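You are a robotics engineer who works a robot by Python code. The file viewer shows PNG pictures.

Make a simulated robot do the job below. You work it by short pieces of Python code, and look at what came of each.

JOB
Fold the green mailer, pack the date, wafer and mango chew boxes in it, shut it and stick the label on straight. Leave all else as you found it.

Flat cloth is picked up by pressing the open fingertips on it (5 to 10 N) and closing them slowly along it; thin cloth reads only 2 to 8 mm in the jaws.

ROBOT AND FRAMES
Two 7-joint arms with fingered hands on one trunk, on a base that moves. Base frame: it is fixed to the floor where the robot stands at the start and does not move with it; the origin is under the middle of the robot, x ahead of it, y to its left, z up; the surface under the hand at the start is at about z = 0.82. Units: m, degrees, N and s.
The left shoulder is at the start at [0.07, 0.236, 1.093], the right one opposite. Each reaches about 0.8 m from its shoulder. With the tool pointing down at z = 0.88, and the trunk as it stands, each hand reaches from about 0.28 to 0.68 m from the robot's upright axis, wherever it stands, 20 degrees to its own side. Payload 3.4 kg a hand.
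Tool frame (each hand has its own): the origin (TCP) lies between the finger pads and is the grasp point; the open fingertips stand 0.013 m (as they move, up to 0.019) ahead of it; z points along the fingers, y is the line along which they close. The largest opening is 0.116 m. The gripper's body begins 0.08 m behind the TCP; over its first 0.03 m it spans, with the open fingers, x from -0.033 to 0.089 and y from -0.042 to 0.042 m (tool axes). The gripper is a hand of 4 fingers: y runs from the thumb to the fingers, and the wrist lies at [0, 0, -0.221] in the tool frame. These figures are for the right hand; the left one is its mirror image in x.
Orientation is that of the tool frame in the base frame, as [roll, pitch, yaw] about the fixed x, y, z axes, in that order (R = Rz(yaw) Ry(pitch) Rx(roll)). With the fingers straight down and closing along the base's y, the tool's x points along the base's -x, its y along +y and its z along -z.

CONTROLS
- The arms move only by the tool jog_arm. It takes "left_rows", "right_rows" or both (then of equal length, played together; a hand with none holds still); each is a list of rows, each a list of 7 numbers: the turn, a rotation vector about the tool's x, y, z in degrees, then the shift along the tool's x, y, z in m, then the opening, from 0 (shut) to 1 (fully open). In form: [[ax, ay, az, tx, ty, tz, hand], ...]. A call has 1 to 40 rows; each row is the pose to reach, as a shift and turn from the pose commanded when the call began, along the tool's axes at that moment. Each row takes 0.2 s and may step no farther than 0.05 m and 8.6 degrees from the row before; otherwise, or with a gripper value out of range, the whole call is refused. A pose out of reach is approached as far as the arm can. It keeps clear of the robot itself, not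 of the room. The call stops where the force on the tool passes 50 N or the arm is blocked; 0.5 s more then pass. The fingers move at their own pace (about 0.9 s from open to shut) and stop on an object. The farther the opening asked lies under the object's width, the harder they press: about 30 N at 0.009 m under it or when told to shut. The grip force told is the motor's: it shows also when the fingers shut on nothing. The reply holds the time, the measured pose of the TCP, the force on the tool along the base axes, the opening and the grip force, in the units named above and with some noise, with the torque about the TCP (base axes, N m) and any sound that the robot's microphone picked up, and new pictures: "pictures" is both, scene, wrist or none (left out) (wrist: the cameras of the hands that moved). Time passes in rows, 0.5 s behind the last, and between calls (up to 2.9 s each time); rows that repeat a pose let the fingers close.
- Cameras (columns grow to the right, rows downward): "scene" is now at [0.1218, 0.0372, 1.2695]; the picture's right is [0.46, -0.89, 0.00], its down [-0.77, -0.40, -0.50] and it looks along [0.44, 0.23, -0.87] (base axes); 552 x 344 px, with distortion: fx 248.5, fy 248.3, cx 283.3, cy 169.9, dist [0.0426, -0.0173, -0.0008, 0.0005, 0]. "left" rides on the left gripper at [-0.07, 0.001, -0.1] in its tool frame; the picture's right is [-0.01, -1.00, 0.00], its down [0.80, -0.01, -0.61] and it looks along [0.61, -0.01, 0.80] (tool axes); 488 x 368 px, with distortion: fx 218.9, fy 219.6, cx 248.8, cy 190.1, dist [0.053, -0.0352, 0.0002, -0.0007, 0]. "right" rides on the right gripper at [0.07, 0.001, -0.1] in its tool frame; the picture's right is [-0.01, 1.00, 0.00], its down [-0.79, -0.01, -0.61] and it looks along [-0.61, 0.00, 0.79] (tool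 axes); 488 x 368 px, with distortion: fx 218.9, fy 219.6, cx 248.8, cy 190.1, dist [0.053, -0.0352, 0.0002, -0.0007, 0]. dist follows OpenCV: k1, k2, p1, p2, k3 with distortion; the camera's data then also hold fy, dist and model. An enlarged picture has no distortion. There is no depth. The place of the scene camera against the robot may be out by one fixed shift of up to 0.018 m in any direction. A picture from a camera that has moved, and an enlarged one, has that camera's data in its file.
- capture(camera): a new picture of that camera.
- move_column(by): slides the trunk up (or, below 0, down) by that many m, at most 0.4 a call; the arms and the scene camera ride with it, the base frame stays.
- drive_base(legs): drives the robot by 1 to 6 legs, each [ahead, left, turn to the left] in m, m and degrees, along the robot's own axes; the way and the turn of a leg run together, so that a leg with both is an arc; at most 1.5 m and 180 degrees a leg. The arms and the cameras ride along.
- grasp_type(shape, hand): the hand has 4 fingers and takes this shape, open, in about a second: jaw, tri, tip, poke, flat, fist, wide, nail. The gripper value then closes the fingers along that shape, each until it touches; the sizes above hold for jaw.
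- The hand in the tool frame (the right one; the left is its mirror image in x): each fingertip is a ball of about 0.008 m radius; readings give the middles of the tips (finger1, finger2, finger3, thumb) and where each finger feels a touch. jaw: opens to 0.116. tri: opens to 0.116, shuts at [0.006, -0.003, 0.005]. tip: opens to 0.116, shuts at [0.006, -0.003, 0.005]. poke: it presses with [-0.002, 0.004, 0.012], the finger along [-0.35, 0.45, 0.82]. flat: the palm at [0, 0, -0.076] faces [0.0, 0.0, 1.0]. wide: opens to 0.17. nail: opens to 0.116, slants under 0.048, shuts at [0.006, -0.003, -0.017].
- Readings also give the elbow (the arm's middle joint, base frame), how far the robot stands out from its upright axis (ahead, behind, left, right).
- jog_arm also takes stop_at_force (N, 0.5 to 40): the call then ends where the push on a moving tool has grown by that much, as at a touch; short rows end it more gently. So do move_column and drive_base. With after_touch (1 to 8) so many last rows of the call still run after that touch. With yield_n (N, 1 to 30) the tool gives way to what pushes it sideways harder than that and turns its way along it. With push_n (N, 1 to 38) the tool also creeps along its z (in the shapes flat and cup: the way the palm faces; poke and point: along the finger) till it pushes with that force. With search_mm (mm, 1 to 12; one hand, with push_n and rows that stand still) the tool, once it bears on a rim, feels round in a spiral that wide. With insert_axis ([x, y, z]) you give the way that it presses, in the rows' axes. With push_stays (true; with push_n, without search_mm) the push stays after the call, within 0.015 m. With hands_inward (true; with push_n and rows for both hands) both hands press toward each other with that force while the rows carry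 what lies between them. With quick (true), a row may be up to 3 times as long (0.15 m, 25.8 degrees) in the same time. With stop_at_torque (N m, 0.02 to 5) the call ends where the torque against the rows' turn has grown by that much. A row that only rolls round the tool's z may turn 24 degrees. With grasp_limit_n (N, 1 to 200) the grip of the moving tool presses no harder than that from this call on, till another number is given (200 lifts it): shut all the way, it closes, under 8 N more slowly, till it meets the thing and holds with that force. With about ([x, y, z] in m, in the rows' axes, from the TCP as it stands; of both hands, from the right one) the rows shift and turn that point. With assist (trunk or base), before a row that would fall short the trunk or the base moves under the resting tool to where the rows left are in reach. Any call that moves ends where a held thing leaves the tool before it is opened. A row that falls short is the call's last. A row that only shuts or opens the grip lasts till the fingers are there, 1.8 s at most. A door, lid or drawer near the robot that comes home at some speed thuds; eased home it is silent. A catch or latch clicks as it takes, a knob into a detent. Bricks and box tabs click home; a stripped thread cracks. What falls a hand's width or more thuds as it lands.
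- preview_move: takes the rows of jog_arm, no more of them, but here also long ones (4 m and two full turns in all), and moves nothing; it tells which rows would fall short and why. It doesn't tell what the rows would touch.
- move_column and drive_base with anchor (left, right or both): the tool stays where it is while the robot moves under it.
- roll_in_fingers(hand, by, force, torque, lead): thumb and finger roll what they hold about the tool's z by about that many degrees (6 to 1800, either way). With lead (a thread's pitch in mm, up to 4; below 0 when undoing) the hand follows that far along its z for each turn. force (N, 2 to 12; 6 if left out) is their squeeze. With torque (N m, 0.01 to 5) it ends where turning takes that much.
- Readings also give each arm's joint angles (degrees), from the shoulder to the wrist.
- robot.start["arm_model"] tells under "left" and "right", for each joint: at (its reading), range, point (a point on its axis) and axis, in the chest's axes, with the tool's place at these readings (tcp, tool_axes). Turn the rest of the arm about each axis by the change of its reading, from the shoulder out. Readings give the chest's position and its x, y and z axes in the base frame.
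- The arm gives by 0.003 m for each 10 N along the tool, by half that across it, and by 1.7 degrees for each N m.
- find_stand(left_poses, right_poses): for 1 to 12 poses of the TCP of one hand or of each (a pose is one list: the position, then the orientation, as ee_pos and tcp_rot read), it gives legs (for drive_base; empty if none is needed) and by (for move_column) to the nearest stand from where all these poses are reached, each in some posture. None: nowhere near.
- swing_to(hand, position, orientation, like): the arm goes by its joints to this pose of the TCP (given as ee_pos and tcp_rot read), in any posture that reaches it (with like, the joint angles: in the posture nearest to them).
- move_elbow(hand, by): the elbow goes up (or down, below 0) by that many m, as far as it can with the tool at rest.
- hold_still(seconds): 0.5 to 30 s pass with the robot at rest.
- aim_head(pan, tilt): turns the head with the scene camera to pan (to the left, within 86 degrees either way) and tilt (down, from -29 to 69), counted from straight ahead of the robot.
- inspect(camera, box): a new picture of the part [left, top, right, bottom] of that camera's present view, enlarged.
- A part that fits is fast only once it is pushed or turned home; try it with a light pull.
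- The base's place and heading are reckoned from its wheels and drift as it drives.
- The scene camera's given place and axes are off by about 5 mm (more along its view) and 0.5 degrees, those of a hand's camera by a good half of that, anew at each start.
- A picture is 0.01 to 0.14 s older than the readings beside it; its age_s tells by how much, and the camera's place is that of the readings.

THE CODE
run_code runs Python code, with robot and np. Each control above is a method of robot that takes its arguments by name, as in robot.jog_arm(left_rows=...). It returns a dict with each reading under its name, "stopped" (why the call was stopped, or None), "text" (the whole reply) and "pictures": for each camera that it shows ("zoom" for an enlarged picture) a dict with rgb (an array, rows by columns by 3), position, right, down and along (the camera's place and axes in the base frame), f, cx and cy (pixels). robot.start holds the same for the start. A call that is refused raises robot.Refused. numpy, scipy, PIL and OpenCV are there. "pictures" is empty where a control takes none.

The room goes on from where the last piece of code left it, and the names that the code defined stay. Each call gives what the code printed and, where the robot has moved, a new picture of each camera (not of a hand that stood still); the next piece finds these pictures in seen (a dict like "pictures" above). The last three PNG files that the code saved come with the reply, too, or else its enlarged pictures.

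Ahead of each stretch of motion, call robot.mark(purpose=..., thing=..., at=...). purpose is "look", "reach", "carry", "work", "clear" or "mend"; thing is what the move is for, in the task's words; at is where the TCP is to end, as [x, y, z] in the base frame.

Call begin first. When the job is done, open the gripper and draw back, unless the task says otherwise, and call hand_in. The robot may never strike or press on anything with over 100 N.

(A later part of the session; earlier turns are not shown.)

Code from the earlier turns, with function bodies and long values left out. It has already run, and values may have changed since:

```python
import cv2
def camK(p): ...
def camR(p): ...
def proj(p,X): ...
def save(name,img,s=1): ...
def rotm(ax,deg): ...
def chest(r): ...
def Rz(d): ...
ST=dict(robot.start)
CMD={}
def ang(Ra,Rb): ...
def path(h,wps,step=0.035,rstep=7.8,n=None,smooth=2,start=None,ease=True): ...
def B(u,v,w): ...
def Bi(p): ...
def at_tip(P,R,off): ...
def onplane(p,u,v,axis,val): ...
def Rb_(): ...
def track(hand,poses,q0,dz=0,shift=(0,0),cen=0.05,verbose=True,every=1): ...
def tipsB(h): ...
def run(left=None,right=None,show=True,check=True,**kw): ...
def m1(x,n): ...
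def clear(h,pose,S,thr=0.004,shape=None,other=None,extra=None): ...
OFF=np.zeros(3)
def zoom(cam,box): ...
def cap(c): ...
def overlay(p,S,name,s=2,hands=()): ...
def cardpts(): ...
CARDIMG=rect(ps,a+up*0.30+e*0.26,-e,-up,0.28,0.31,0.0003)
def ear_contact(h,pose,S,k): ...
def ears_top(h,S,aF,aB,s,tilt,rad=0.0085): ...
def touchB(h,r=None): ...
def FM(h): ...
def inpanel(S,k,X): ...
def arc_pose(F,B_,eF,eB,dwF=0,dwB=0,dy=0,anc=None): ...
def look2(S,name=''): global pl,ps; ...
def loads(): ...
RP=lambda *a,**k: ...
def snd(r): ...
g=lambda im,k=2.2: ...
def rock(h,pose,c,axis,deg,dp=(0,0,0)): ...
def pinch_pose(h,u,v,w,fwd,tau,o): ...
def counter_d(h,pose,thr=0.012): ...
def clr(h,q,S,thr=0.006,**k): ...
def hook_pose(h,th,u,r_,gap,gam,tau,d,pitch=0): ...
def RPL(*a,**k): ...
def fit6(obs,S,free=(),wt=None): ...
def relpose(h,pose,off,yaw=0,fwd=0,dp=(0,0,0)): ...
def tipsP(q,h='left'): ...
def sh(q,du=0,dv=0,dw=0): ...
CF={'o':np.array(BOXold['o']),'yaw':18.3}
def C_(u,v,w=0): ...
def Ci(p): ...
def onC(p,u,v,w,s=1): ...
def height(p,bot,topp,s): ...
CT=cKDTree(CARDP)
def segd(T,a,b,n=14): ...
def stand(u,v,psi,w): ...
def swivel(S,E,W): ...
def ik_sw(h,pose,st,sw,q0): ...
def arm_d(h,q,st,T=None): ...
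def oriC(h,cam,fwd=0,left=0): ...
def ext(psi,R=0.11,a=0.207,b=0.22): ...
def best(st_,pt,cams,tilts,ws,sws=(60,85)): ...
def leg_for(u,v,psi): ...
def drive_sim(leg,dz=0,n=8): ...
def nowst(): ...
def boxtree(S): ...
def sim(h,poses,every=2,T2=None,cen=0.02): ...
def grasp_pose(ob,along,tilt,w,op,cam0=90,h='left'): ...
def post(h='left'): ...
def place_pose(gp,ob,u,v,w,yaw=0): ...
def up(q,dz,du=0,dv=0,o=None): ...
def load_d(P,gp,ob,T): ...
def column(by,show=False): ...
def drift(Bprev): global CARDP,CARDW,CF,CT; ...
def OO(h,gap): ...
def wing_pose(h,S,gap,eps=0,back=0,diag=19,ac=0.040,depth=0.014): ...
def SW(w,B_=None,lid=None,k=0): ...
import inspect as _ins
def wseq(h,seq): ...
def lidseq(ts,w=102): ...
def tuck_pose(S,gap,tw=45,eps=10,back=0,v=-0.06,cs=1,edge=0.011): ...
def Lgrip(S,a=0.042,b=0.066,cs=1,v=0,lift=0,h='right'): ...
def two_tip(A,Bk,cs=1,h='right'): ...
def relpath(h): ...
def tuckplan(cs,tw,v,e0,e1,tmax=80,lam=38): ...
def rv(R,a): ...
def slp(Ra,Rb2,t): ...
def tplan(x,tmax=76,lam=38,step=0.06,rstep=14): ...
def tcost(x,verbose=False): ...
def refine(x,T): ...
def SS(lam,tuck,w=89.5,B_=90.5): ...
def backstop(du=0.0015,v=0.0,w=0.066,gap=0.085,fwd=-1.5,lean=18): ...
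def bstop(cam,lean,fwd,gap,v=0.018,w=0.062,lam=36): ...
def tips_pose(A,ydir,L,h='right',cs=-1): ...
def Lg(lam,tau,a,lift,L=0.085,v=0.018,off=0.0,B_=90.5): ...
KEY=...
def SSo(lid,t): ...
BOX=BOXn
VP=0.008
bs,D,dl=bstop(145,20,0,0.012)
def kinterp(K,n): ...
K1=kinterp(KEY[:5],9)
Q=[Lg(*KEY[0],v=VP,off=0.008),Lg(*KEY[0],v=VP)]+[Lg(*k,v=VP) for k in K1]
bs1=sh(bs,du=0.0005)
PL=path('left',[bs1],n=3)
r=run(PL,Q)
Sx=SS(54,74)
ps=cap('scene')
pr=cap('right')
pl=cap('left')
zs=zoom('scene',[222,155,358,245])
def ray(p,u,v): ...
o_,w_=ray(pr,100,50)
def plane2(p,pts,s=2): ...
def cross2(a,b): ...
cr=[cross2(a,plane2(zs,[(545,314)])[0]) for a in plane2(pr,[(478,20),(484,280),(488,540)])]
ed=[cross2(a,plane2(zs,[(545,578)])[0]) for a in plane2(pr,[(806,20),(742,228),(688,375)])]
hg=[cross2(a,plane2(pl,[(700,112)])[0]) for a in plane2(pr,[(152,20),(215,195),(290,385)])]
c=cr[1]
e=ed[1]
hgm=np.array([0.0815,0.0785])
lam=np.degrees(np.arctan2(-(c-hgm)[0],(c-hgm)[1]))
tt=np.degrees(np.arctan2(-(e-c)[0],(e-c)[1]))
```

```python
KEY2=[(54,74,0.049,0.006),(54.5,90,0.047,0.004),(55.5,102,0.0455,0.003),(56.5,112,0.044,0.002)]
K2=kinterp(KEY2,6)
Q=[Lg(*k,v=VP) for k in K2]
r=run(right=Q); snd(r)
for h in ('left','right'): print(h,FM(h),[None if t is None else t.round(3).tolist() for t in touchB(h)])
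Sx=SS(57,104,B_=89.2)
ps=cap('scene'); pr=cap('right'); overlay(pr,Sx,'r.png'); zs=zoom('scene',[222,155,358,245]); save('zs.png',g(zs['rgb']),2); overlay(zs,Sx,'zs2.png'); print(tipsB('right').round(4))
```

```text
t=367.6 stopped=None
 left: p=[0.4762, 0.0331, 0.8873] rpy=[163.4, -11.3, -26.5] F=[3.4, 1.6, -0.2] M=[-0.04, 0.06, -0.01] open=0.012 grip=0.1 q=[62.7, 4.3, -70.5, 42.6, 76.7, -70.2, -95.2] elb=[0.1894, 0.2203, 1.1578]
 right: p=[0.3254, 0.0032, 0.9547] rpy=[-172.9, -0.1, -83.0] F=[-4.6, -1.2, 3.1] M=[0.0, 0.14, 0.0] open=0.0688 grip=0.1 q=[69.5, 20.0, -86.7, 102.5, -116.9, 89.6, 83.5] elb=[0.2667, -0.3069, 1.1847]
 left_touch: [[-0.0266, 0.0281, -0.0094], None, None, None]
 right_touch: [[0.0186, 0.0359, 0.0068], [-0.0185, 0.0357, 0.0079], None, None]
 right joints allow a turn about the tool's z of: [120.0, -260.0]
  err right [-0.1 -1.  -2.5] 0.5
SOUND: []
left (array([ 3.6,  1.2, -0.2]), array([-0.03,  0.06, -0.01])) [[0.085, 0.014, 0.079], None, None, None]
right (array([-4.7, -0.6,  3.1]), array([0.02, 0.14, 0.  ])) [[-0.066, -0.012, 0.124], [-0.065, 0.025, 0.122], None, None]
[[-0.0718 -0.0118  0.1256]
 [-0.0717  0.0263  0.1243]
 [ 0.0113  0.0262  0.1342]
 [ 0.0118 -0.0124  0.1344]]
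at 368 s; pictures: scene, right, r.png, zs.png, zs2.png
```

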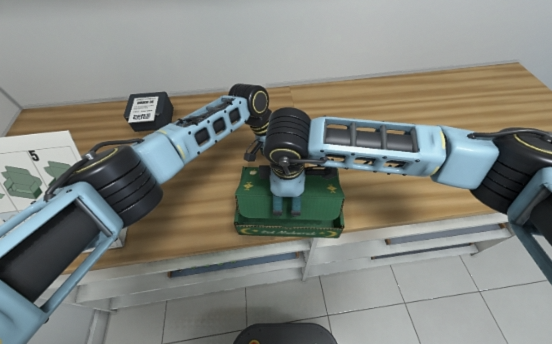

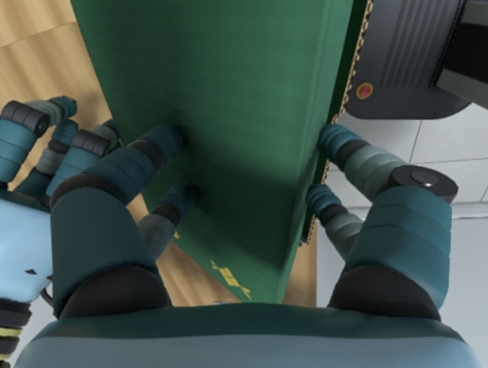

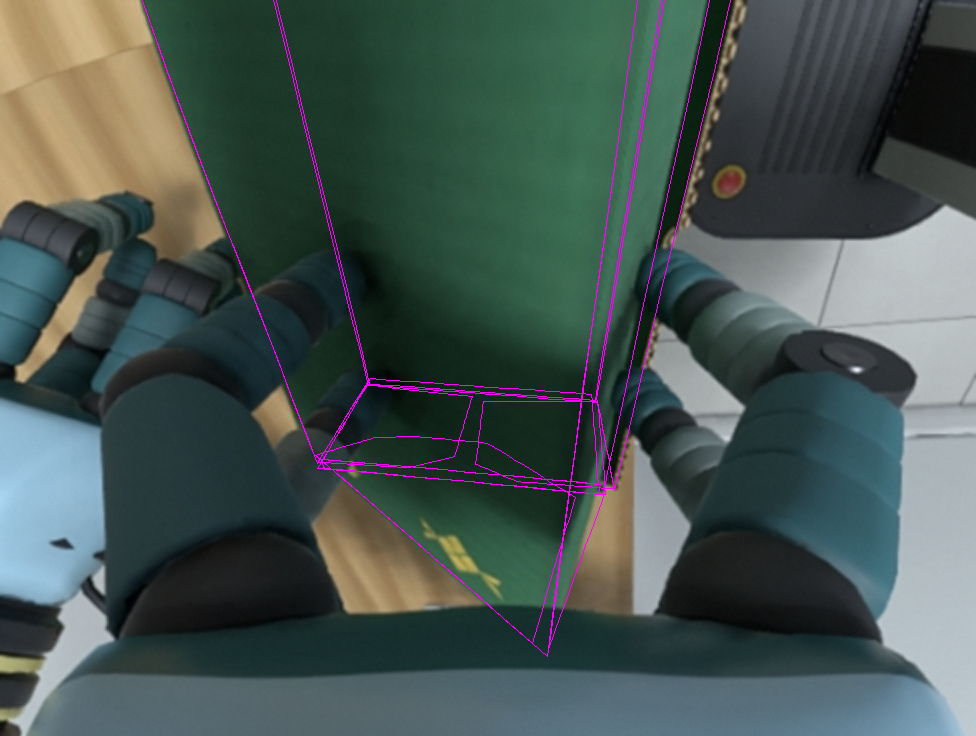

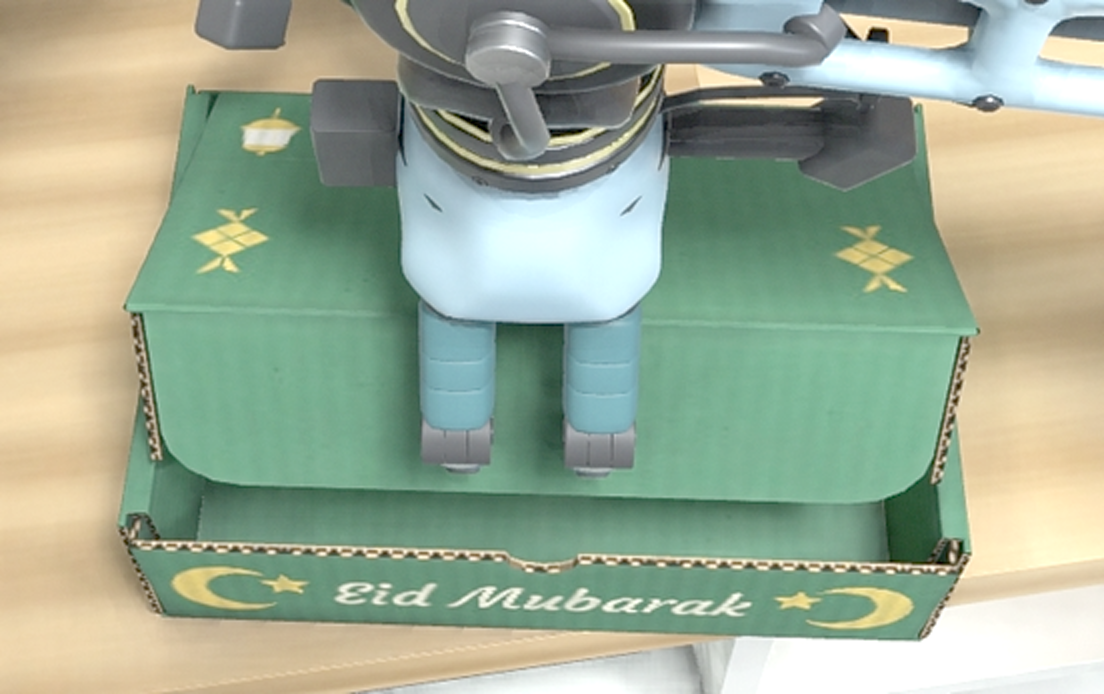

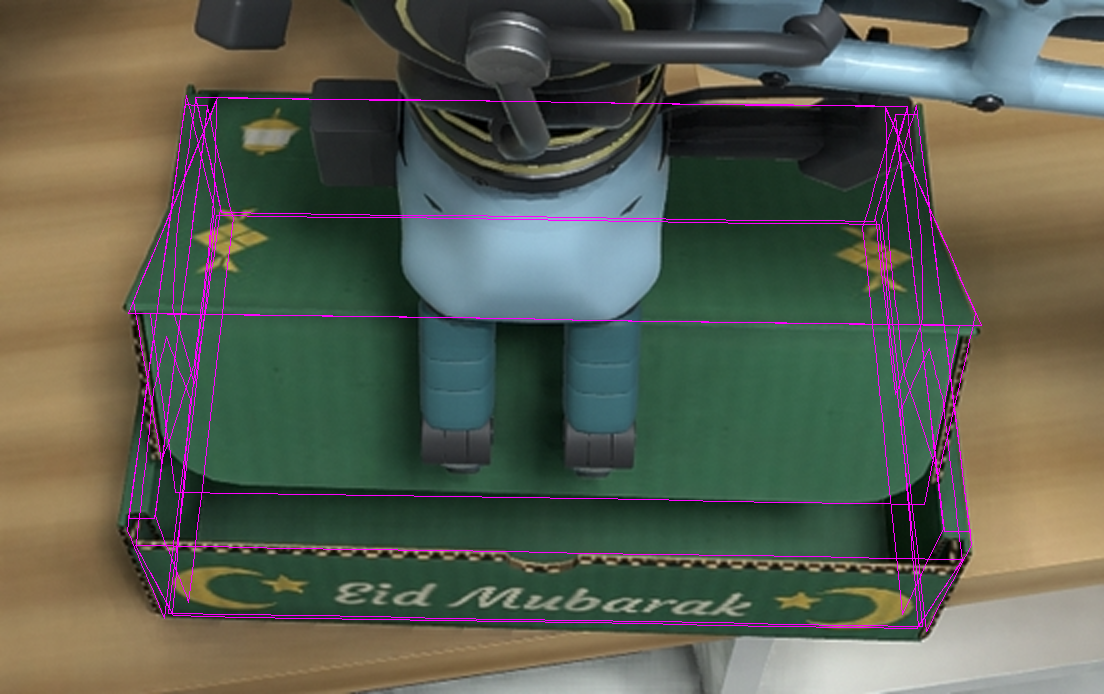

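```python
HG=B(0.082,0,0.0785); q0=CMD['right']
Q=[rock('right',q0,HG,[0,1,0],-a) for a in (1.5,4,7,10,12,12.8)]
print([Bi(q[0]).round(3) for q in Q]); print(clear('right',Q[-1],SS(70,105,B_=89.2),0.006))
r=run(right=Q); snd(r)
for h in ('left','right'): print(h,FM(h),[None if t is None else t.round(3).tolist() for t in touchB(h)])
Sx=SS(69.5,105,B_=89.2)
ps=cap('scene'); pr=cap('right'); overlay(pr,Sx,'r.png'); zs=zoom('scene',[222,155,358,245]); save('zs.png',g(zs['rgb']),2); overlay(zs,Sx,'zs2.png'); print(tipsB('right').round(4))
```

```text
[array([-0.032,  0.008,  0.134]), array([-0.034,  0.008,  0.129]), array([-0.037,  0.008,  0.123]), array([-0.039,  0.008,  0.117]), array([-0.04 ,  0.008,  0.113]), array([-0.041,  0.008,  0.111])]
f2tip/tuck:-3.6 f1tip/tuck:-3.3 thtip/lid:2.2 f3tip/lid:2.4 f2dist/tuck:3.9 f1dist/tuck:4.0 f1tip/F:5.1
t=369.4 stopped=None
 left: p=[0.4763, 0.0332, 0.8873] rpy=[163.4, -11.3, -26.5] F=[2.5, 0.5, 0.4] M=[0.02, 0.07, -0.04] open=0.012 grip=0.1 q=[62.7, 4.4, -70.5, 42.6, 76.7, -70.2, -95.2] elb=[0.1894, 0.2203, 1.1578]
 right: p=[0.3138, 0.0017, 0.9306] rpy=[-159.4, 0.1, -83.0] F=[-3.5, -0.8, 1.9] M=[-0.01, 0.15, -0.02] open=0.0692 grip=0.1 q=[67.2, 21.0, -94.6, 111.2, -135.2, 87.5, 94.7] elb=[0.2637, -0.3094, 1.1702]
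 left_touch: [[-0.0254, 0.0291, -0.0091], None, None, None]
 right_touch: [[0.0187, 0.0356, 0.0088], [-0.0182, 0.0358, 0.0086], None, None]
 right joints allow a turn about the tool's z of: [100.0, -290.0]
  err right [-1.6 -1.3 -0.2] 0.2
SOUND: []
left (array([2.5, 0.2, 0.4]), array([ 0.03,  0.07, -0.04])) [[0.085, 0.013, 0.079], None, None, None]
right (array([-3.6, -0.4,  1.9]), array([ 0.01,  0.15, -0.02])) [[-0.073, -0.012, 0.09], [-0.073, 0.025, 0.09], None, None]
[[-0.0804 -0.0122  0.0911]
 [-0.0799  0.0262  0.091 ]
 [-0.0015  0.0261  0.12  ]
 [-0.001  -0.0125  0.1202]]
at 370 s; pictures: scene, right, r.png, zs.png, zs2.png
```

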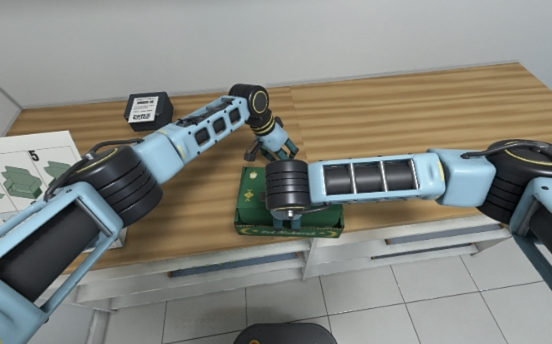

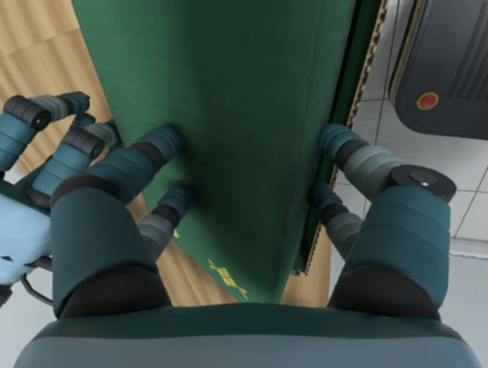

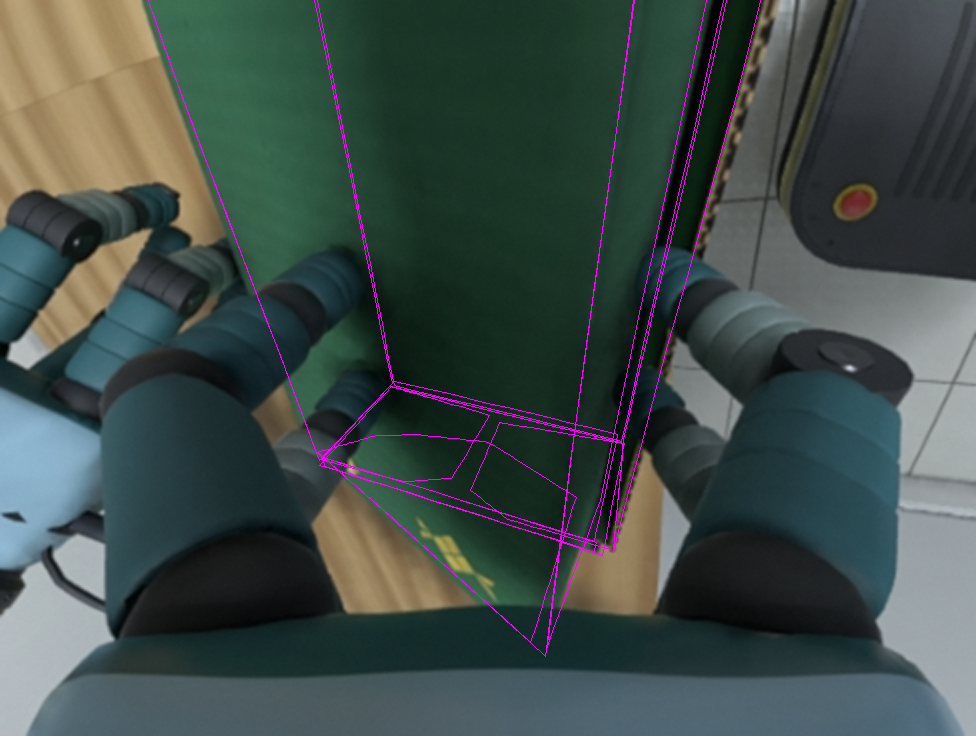

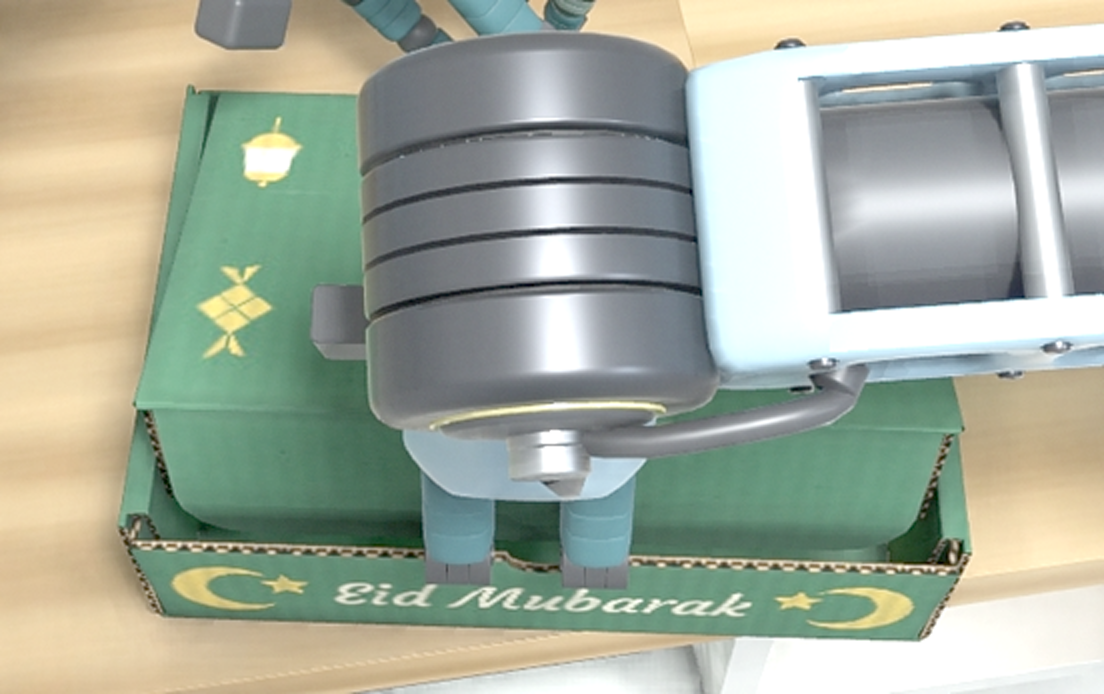

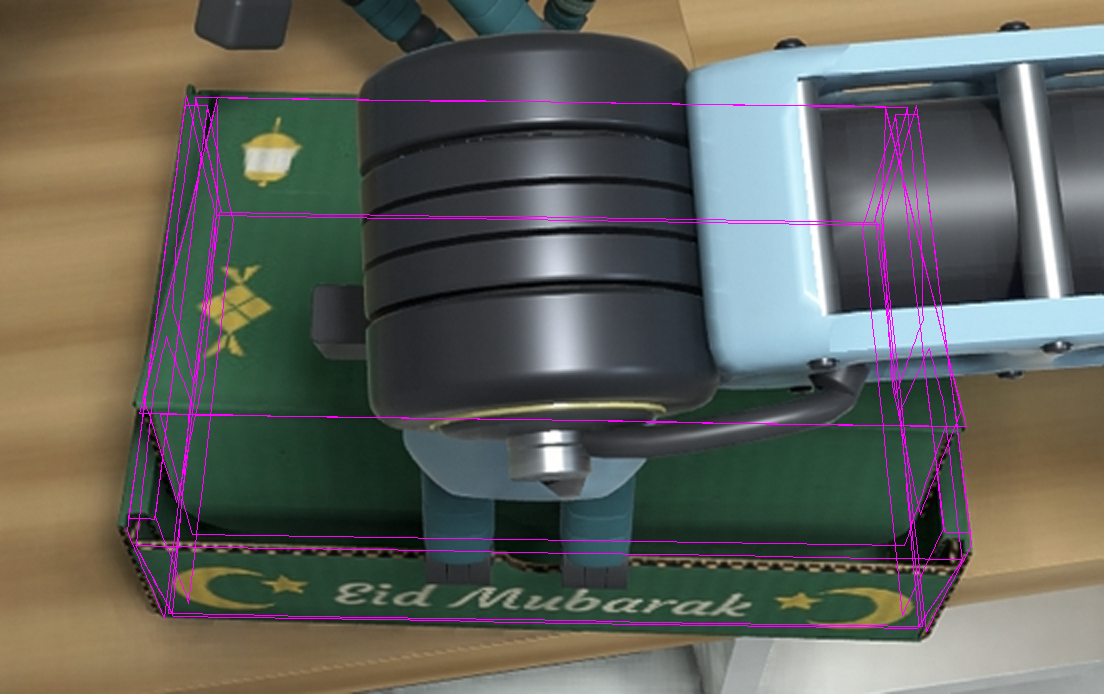

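```python
def backtip(lam,r): 
    l=np.radians(lam); return np.array([0.082-r*np.sin(l)+0.0095*np.cos(l),VP,0.0785+r*np.cos(l)+0.0095*np.sin(l)])
def two(A,Bk):
    y=Bk-A; L=np.linalg.norm(y); return tips_pose(A,y/L,L)
HO=[(70.5,0.0915,-0.082,0.0915),(72,0.091,-0.087,0.093),(74,0.0905,-0.092,0.0945),(76.5,0.0895,-0.096,0.0955),(79.5,0.0885,-0.099,0.096),(82.5,0.0875,-0.101,0.0965),(85,0.087,-0.102,0.097),(86.5,0.0865,-0.103,0.097)]
Q=[two(np.array([fu,VP,fw]),backtip(l,r_)) for l,r_,fu,fw in HO]
print([round(ang(a[1],b[1]),1) for a,b in zip([CMD['right']]+Q,Q)],[round(q[2]*0.116,4) for q in Q],CMD['right'][2]*0.116)
r=run(right=Q); snd(r)
for h in ('left','right'): print(h,FM(h),[None if t is None else t.round(3).tolist() for t in touchB(h)])
Sx=SS(85,92,B_=89.2)
ps=cap('scene'); pr=cap('right'); overlay(pr,Sx,'r.png'); zs=zoom('scene',[222,155,358,245]); save('zs.png',g(zs['rgb']),2); print(tipsB('right').round(4))
```

```text
[np.float64(2.2), np.float64(3.3), np.float64(3.5), np.float64(3.4), np.float64(3.3), np.float64(3.1), np.float64(2.5), np.float64(1.3)] [0.0691, 0.0723, 0.0754, 0.0781, 0.08, 0.0815, 0.0822, 0.0833] 0.069
t=371.8 stopped=None
 left: p=[0.4764, 0.0332, 0.8872] rpy=[163.4, -11.2, -26.7] F=[1.6, 0.2, 1.6] M=[0.01, 0.09, 0.01] open=0.012 grip=0.2 q=[62.7, 4.4, -70.5, 42.8, 76.7, -70.2, -95.2] elb=[0.1894, 0.2203, 1.1578]
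 right: p=[0.3038, 0.0003, 0.9214] rpy=[178.6, -0.1, -83.1] F=[-0.3, -0.4, 4.6] M=[0.01, -0.25, 0.01] open=0.0853 grip=0.2 q=[65.4, 18.7, -87.1, 97.1, -112.5, 88.1, 79.9] elb=[0.2647, -0.2997, 1.1671]
 left_touch: [[-0.0259, 0.0289, -0.0102], None, None, None]
 right_touch: [None, None, [-0.0197, -0.0556, 0.0129], [0.0179, -0.0553, 0.0124]]
 right joints allow a turn about the tool's z of: [120.0, -250.0]
  err right [ 0.8 -1.2  1.3] 0.8
SOUND: []
left (array([1.6, 0. , 1.6]), array([0.02, 0.09, 0.01])) [[0.085, 0.014, 0.08], None, None, None]
right (array([-0.3, -0.4,  4.6]), array([-0.02, -0.25,  0.01])) [None, None, [0.003, 0.026, 0.087], [0.002, -0.011, 0.088]]
[[-0.1016 -0.0118  0.0981]
 [-0.1018  0.0258  0.0976]
 [-0.0028  0.026   0.0952]
 [-0.0012 -0.0128  0.0954]]
at 372 s; pictures: scene, right, r.png, zs.png
```

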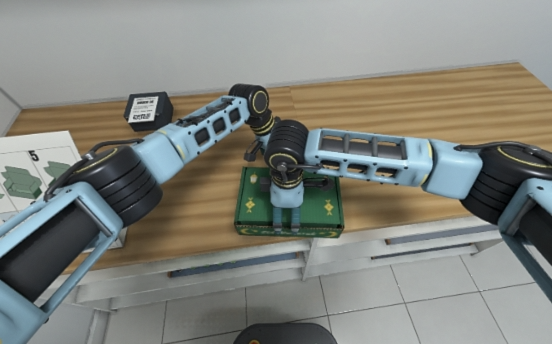

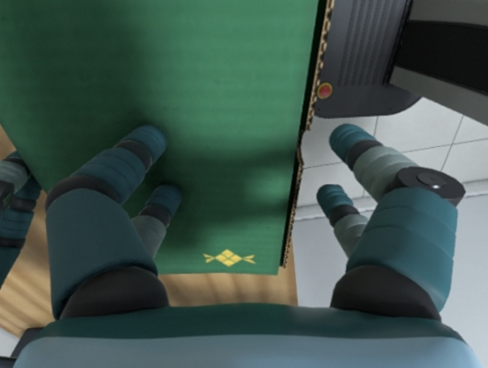

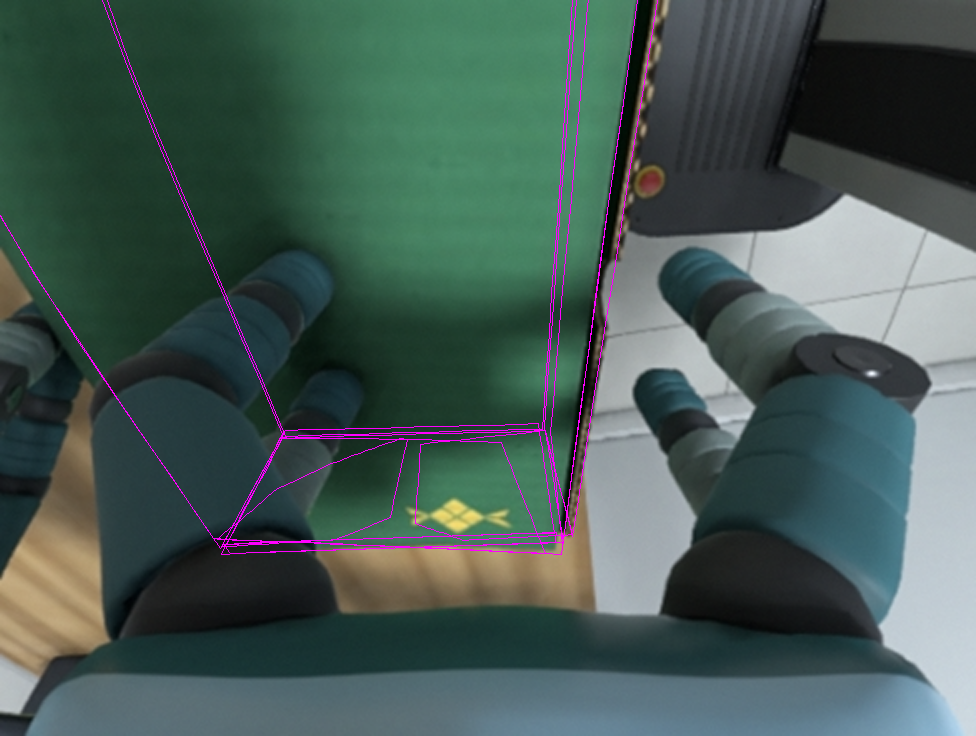

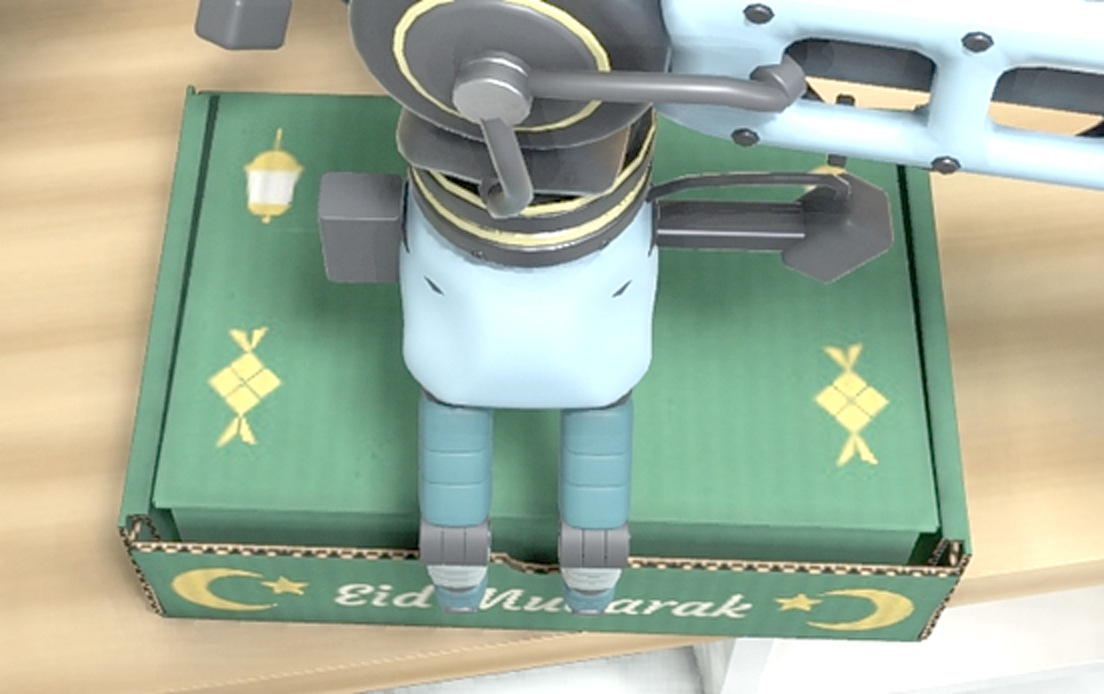

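```python
q0=CMD['right']
Q=[sh(q0,du=-0.0001*i,dw=-0.0015*i) for i in range(1,10)]
r=run(right=Q,stop_at_force=7); snd(r)
for h in ('left','right'): print(h,FM(h),[None if t is None else t.round(4).tolist() for t in touchB(h)])
Sx=SS(90,88,B_=89.2)
ps=cap('scene'); pr=cap('right'); overlay(pr,Sx,'r.png'); zs=zoom('scene',[222,155,358,245]); save('zs.png',g(zs['rgb']),2); print(tipsB('right').round(4))
pl=cap('left'); save('l.png',g(pl['rgb']),2)
```

```text
t=374.2 stopped=stopped in row 9 (right hand): the force on the tool changed by as much as was asked; the commanded pose now lies on the row's line, as far along as the tool got
 left: p=[0.4762, 0.0329, 0.8872] rpy=[163.3, -11.2, -26.5] F=[1.2, 0.7, 0.4] M=[0.03, 0.05, 0.02] open=0.0121 grip=0.2 q=[62.7, 4.4, -70.5, 42.8, 76.7, -70.1, -95.1] elb=[0.1894, 0.2203, 1.1578]
 right: p=[0.3025, 0.001, 0.9134] rpy=[179.0, -0.5, -83.2] F=[-1.5, 0.4, 4.5] M=[-0.05, -0.19, -0.03] open=0.084 grip=0.2 q=[64.8, 18.4, -87.9, 96.7, -113.6, 87.4, 80.2] elb=[0.2616, -0.2994, 1.1651]
 left_touch: [[-0.0257, 0.0301, -0.0101], None, None, None]
 right_touch: [None, None, [-0.024, -0.055, 0.0133], [0.0168, -0.0533, 0.0131]]
 right joints allow a turn about the tool's z of: [120.0, -250.0]
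 stopped in row 9 (right hand): the force on the tool changed by as much as was asked; the commanded pose now lies on the row's line, as far along as the tool got
  err right [-0.2  0.1  1.3] 0.0
SOUND: []
left (array([1.3, 0.5, 0.4]), array([0.04, 0.05, 0.02])) [[0.0842, 0.0124, 0.0802], None, None, None]
right (array([-1.4,  0.6,  4.5]), array([-0.07, -0.18, -0.03])) [None, None, [0.001, 0.0313, 0.0789], [-0.0008, -0.0095, 0.0795]]
[[-0.1028 -0.0109  0.0899]
 [-0.1029  0.0267  0.0891]
 [-0.0039  0.0267  0.0875]
 [-0.0046 -0.0108  0.0875]]
at 374 s; pictures: scene, right, r.png, zs.png, l.png
```

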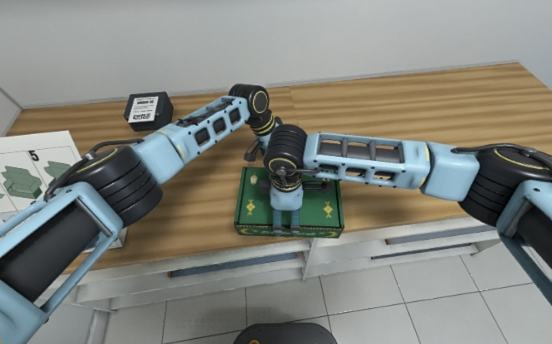

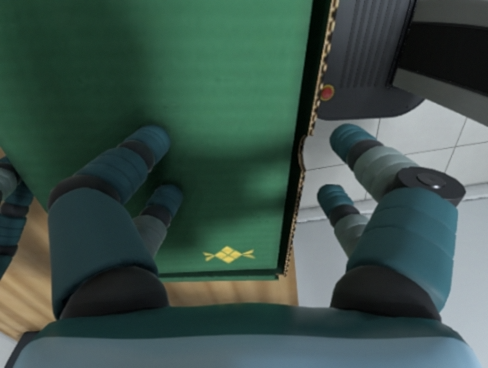

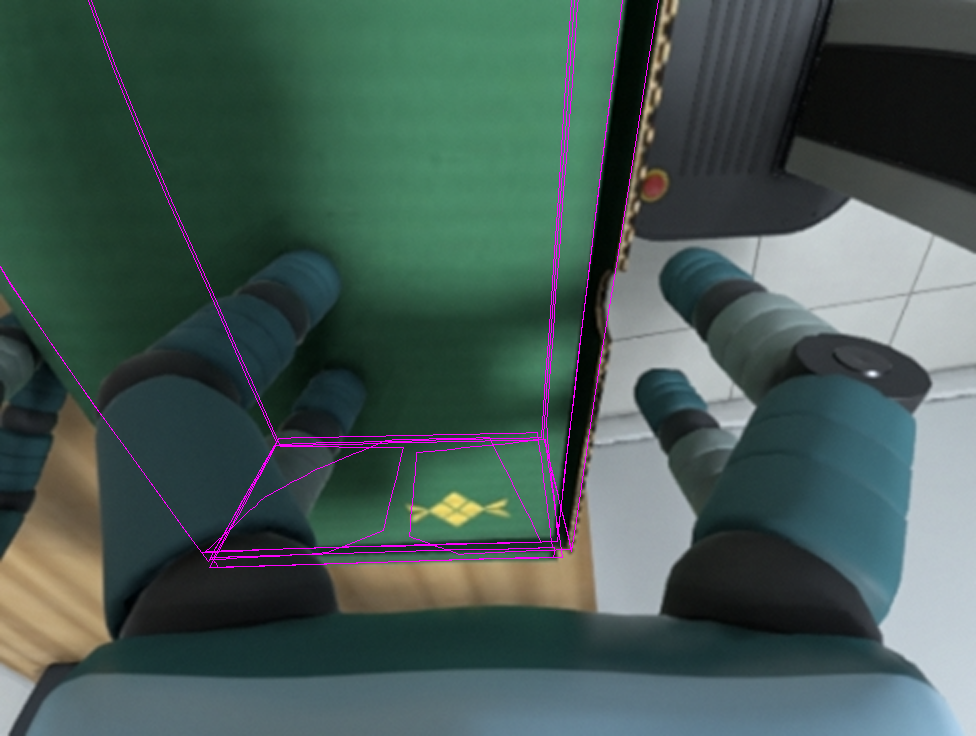

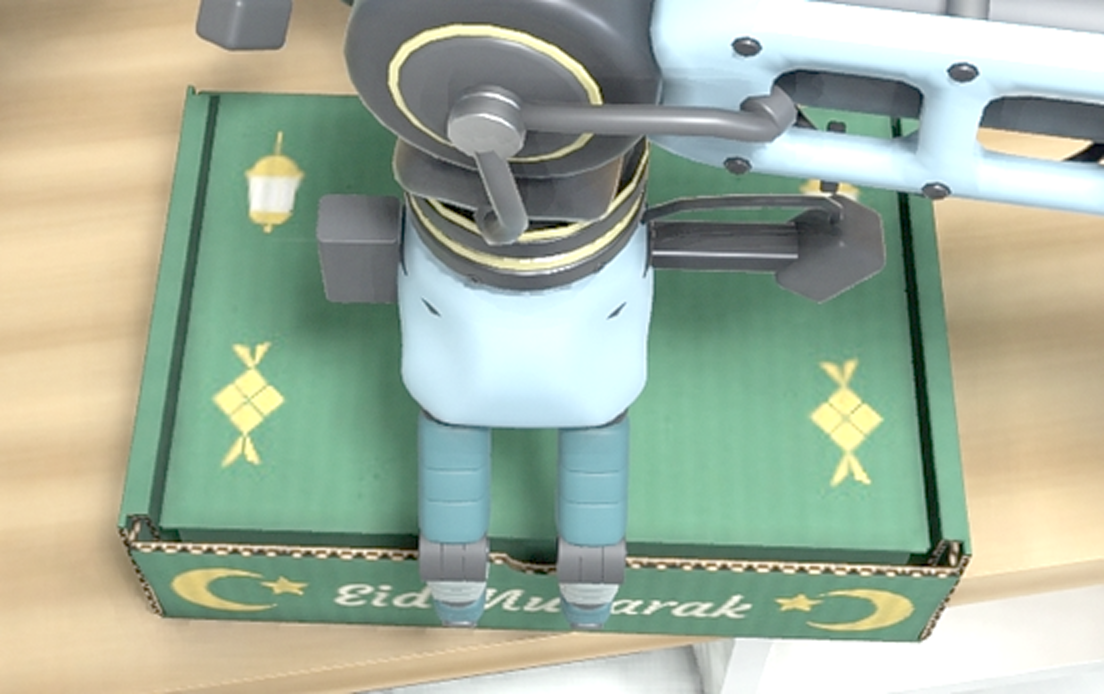

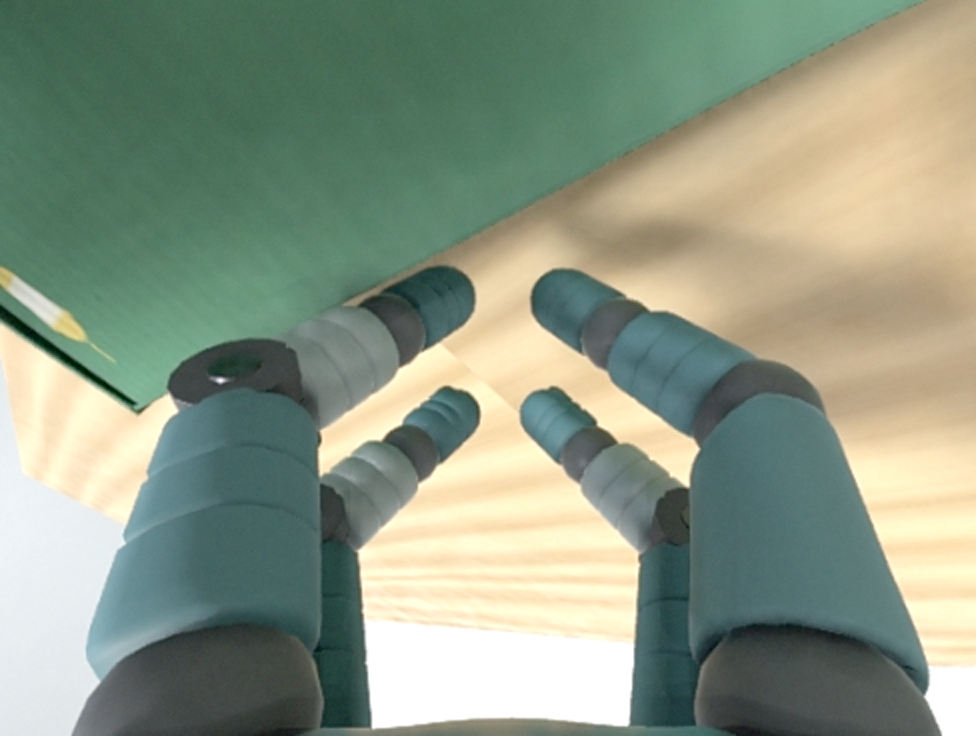

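```python
zd=zoom('scene',[105,80,195,142]); save('zd.png',zd['rgb'],2)
c,Cc=chest(ST); print('chest CF',Ci(c).round(3),'CF',CF,'BOX in CF',Ci(B(0,0,0)).round(3),BOX)
o=track('left',[CMD['left']],ST['left_joint angles'],verbose=False,cen=0.0); print('L shoulder',Ci(o[0][3][1]).round(3))
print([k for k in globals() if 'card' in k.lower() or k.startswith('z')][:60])
```

```text
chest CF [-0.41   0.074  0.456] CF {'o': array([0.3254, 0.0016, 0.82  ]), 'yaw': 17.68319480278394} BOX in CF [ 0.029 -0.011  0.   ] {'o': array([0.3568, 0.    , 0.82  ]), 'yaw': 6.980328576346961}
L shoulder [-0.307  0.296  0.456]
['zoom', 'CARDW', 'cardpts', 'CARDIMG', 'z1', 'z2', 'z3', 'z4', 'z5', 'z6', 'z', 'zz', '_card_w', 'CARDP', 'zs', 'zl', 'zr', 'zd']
at 374 s; pictures: zd.png
```

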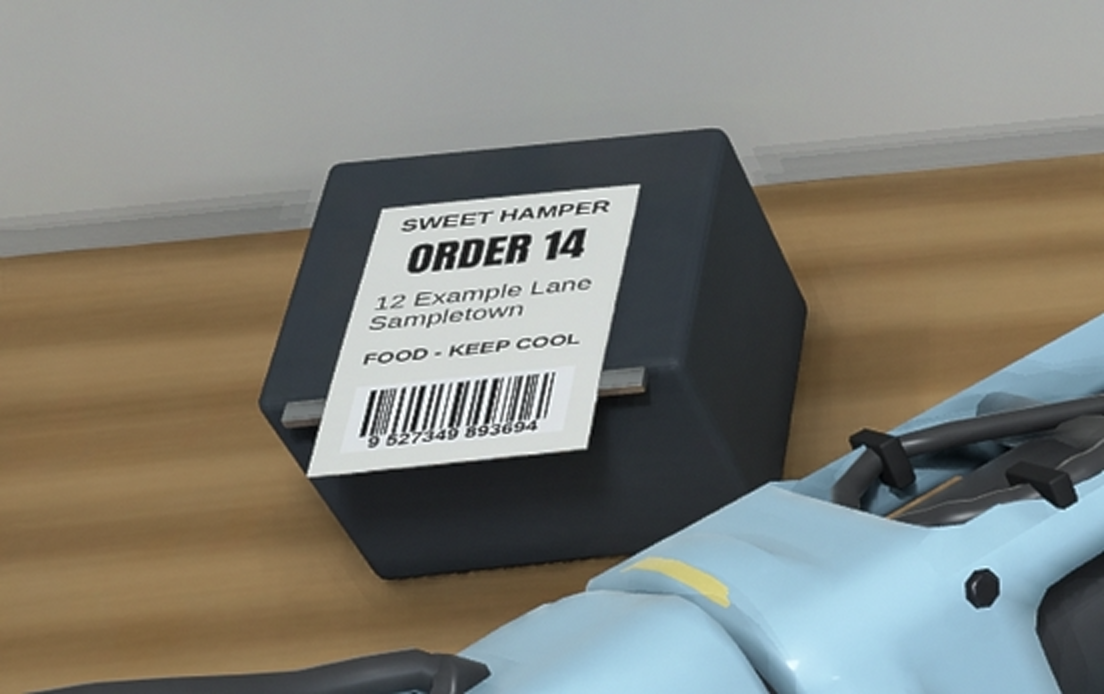

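```python
print(height(zd,(385,579),(261,405),2), height(zd,(807,305),(722,131),2))
for w in (0.072,0.076):
    Lc=np.array([onC(zd,x,y,w,2) for x,y in ((307,477),(587,448),(640,185),(381,209))]); print(w,Lc[:,:2].round(4).tolist(),[round(np.linalg.norm(Lc[i]-Lc[(i+1)%4]),4) for i in range(4)])
    print('  bar front',onC(zd,283,422,w,2).round(4),onC(zd,645,385,w,2).round(4),'bar back',onC(zd,642,368,w,2).round(4))
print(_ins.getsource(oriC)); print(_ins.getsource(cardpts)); print(type(CARDIMG))
try: save('card.png',CARDIMG if isinstance(CARDIMG,np.ndarray) else CARDIMG['rgb'],1)
except Exception as e: print(e)
```

```text
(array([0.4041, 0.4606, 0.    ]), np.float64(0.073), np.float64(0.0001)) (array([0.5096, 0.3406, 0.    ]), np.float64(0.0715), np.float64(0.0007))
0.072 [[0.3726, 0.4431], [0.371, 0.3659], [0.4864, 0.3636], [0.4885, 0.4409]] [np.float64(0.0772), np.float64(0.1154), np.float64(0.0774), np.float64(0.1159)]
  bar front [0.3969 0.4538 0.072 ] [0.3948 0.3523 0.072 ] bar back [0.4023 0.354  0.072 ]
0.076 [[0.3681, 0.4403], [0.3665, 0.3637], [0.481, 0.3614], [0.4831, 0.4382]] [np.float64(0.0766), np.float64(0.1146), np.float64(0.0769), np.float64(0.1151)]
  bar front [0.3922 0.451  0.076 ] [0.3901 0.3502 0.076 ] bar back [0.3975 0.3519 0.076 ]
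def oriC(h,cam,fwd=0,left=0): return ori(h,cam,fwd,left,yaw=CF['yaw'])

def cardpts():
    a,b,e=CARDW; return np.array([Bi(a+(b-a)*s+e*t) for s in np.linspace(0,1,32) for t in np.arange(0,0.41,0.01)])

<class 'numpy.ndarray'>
at 374 s; pictures: card.png
```

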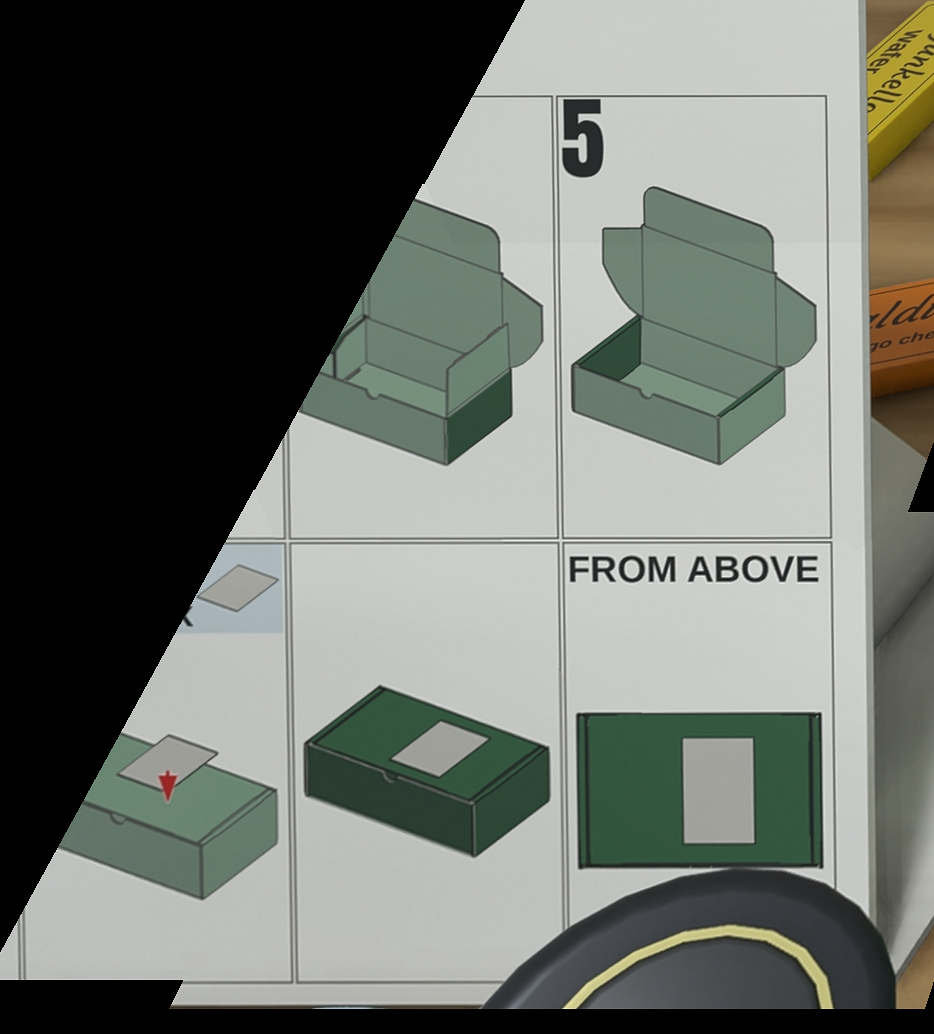

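```python
LAB=dict(u=0.3695,v=0.4035,w=0.0745,yaw=-1.2)
def RCF(): return Rz(CF['yaw'])
def lab_R(yaw,pitch,cs):
    """hand in the label's frame (x along the label, away from its free end)"""
    z=Rz(yaw)@np.array([np.cos(np.radians(pitch)),0,-np.sin(np.radians(pitch))]); cam=cs*(Rz(yaw)@np.array([0,1.,0])); x=-cam
    return np.array([x,np.cross(z,x),z]).T
def pick_pose(gap,yaw=28,pitch=15,cs=1,depth=0.013,dv=-0.004,back=0):
    Q=RCF()@Rz(LAB['yaw']); R=Q@lab_R(yaw,pitch,cs); c=C_(LAB['u'],LAB['v'],LAB['w'])+Q@np.array([depth-back,dv-back*0.3,0])
    return (at_tip(c,R,[0.019*cs,0,0.0045]),R,OO('left',gap))
def put_pose(theta,gap=0,yaw=28,cs=1,depth=0.013,dv=-0.004,hand=None,lift=0):
    """label tilted by theta about its far edge, which lies on the lid"""
    Q=Rb_()@rotm([0,1,0],theta); Qh=Q if hand is None else Rb_()@rotm([0,1,0],hand); far=B(0.057+0.001,-0.020,0.0798+lift)
    R=Qh@lab_R(yaw,0,cs); c=far+Q@np.array([-0.114+depth,dv,0])
    return (at_tip(c,R,[0.019*cs,0,0.0045]),R,OO('left',gap))
Sc=SS(90.5,88,B_=89.2)
for cs in (1,-1):
  for yaw,pitch in ((28,15),(35,15),(22,18)):
    DT=0.10
    pre=pick_pose(0.03,yaw,pitch,cs,back=0.035); pk=pick_pose(0,yaw,pitch,cs)
    q0=CMD['left']; U=up(pre,DT)
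    P1=path('left',[sh(q0,du=0.012,dw=0.04,dv=0.02),(C_(0.2,0.2,0.19),slp(q0[1],U[1],0.55),U[2]),U],step=0.06,rstep=12,ease=False)
    o1=track('left',P1,ST['left_joint angles'],verbose=False,cen=0.02)
    o2=track('left',[pre,pk],o1[-1][0],dz=-DT,verbose=False,cen=0.02)
    put=put_pose(32,0,yaw,cs,lift=0.02)
    P3=path('left',[(C_(0.22,0.24,0.2),slp(pk[1],put[1],0.3),0),(C_(0.03,0.05,0.17),put[1],0),put,put_pose(11,0,yaw,cs,hand=32)],start=up(pk,DT+0.01,du=-0.02),step=0.06,rstep=12,ease=False)
    o3=track('left',P3,o2[-1][0],verbose=False,cen=0.02)
    Q=np.array([y[0] for y in o1+o2+o3]); dQ=np.abs(np.diff(Q,axis=0))
    def cd(y): return round(1000*min(segd(CT,y[3][3],y[3][5])-0.05,segd(CT,y[3][5],y[3][5],1)-0.06,segd(CT,y[3][1],y[3][3])-0.06))
    print(cs,yaw,pitch,'n',len(P1),len(P3),'err',round(1000*max(y[1] for y in o1+o2+o3)),'maxstep',dQ.max().round(),'travel',dQ.sum().round(),'pick q',o2[-1][0].round(),'put q',o3[-1][0].round())
    print('    card',[cd(y) for y in o1],[cd(y) for y in o2],[cd(y) for y in o3],'|',clear('left',P3[-1],Sc,0.006))
```

```text
1 28 15 n 10 11 err 0 maxstep 23.0 travel 797.0 pick q [ 66.  40. -91.  57.  -7. -51. -70.] put q [   2.  -13.  -63.   86.  -66.  -97. -112.]
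    card [208, 187, 182, 181, 183, 176, 156, 129, 94, 54] [31, 26] [85, 123, 154, 175, 178, 176, 205, 268, 324, 353, 351] | f2prox/F:-2.7 f2dist/F:-1.4 f2dist/lid:0.6 f2dist/tuck:0.6 f2prox/lid:3.6 f2prox/tuck:3.6 f2tip/lid:4.7
1 35 15 n 10 11 err 0 maxstep 27.0 travel 826.0 pick q [ 67.  35. -94.  51.  -2. -58. -70.] put q [   6.  -17.  -63.   77.  -67. -103. -109.]
    card [209, 189, 183, 184, 185, 180, 162, 136, 105, 71] [47, 45] [98, 132, 159, 176, 174, 183, 244, 308, 345, 364, 361] | f2prox/F:-5.1 f2dist/F:-2.9 f2dist/lid:-0.7 f2dist/tuck:-0.7 f2prox/lid:0.9 f2prox/tuck:0.9 f2tip/lid:4.7
1 22 18 n 9 11 err 0 maxstep 23.0 travel 772.0 pick q [ 65.  45. -89.  60.  -5. -44. -75.] put q [   2.   -8.  -64.   93.  -63.  -93. -113.]
    card [205, 184, 179, 179, 179, 158, 127, 87, 39] [17, 9] [73, 115, 150, 175, 187, 178, 179, 221, 285, 334, 337] | f2prox/F:-0.9 f2dist/F:-0.4 f2dist/lid:1.4 f2dist/tuck:1.4 f2tip/lid:4.7 f2prox/lid:5.5 f2prox/tuck:5.5
-1 28 15 n 14 11 err 0 maxstep 23.0 travel 1001.0 pick q [ 35.  18. -11.  57. -43. -37.  69.] put q [  2. -13. -63.  86. -66. -97.  68.]
    card [203, 169, 151, 141, 138, 138, 137, 138, 122, 106, 91, 78, 67, 62] [58, 51] [95, 143, 191, 230, 261, 280, 300, 322, 342, 355, 352] | thprox/F:-2.7 thdist/F:-1.4 thdist/lid:0.6 thdist/tuck:0.6 thprox/lid:3.6 thprox/tuck:3.6 thtip/lid:4.7
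-1 35 15 n 15 11 err 0 maxstep 24.0 travel 1025.0 pick q [ 40.  17. -17.  51. -47. -46.  78.] put q [   6.  -17.  -63.   77.  -67. -103.   71.]
    card [204, 172, 154, 146, 143, 144, 148, 150, 146, 132, 119, 108, 98, 90, 86] [73, 68] [118, 160, 200, 234, 257, 280, 304, 328, 348, 364, 361] | thprox/F:-5.1 thdist/F:-2.9 thdist/lid:-0.7 thdist/tuck:-0.7 thprox/lid:0.9 thprox/tuck:0.9 thtip/lid:4.7
-1 22 18 n 14 11 err 0 maxstep 23.0 travel 957.0 pick q [ 34.  23. -13.  60. -28. -35.  58.] put q [ -0.  -9. -62.  93. -65. -91.  66.]
    card [204, 171, 151, 140, 135, 133, 130, 129, 112, 94, 77, 61, 48, 38] [36, 30] [73, 123, 174, 215, 246, 267, 287, 311, 333, 349, 345] | thprox/F:-0.9 thdist/F:-0.4 thdist/lid:1.4 thdist/tuck:1.4 thtip/lid:4.7 thprox/lid:5.5 thprox/tuck:5.5
at 374 s; pictures: none, as the robot has not moved
```

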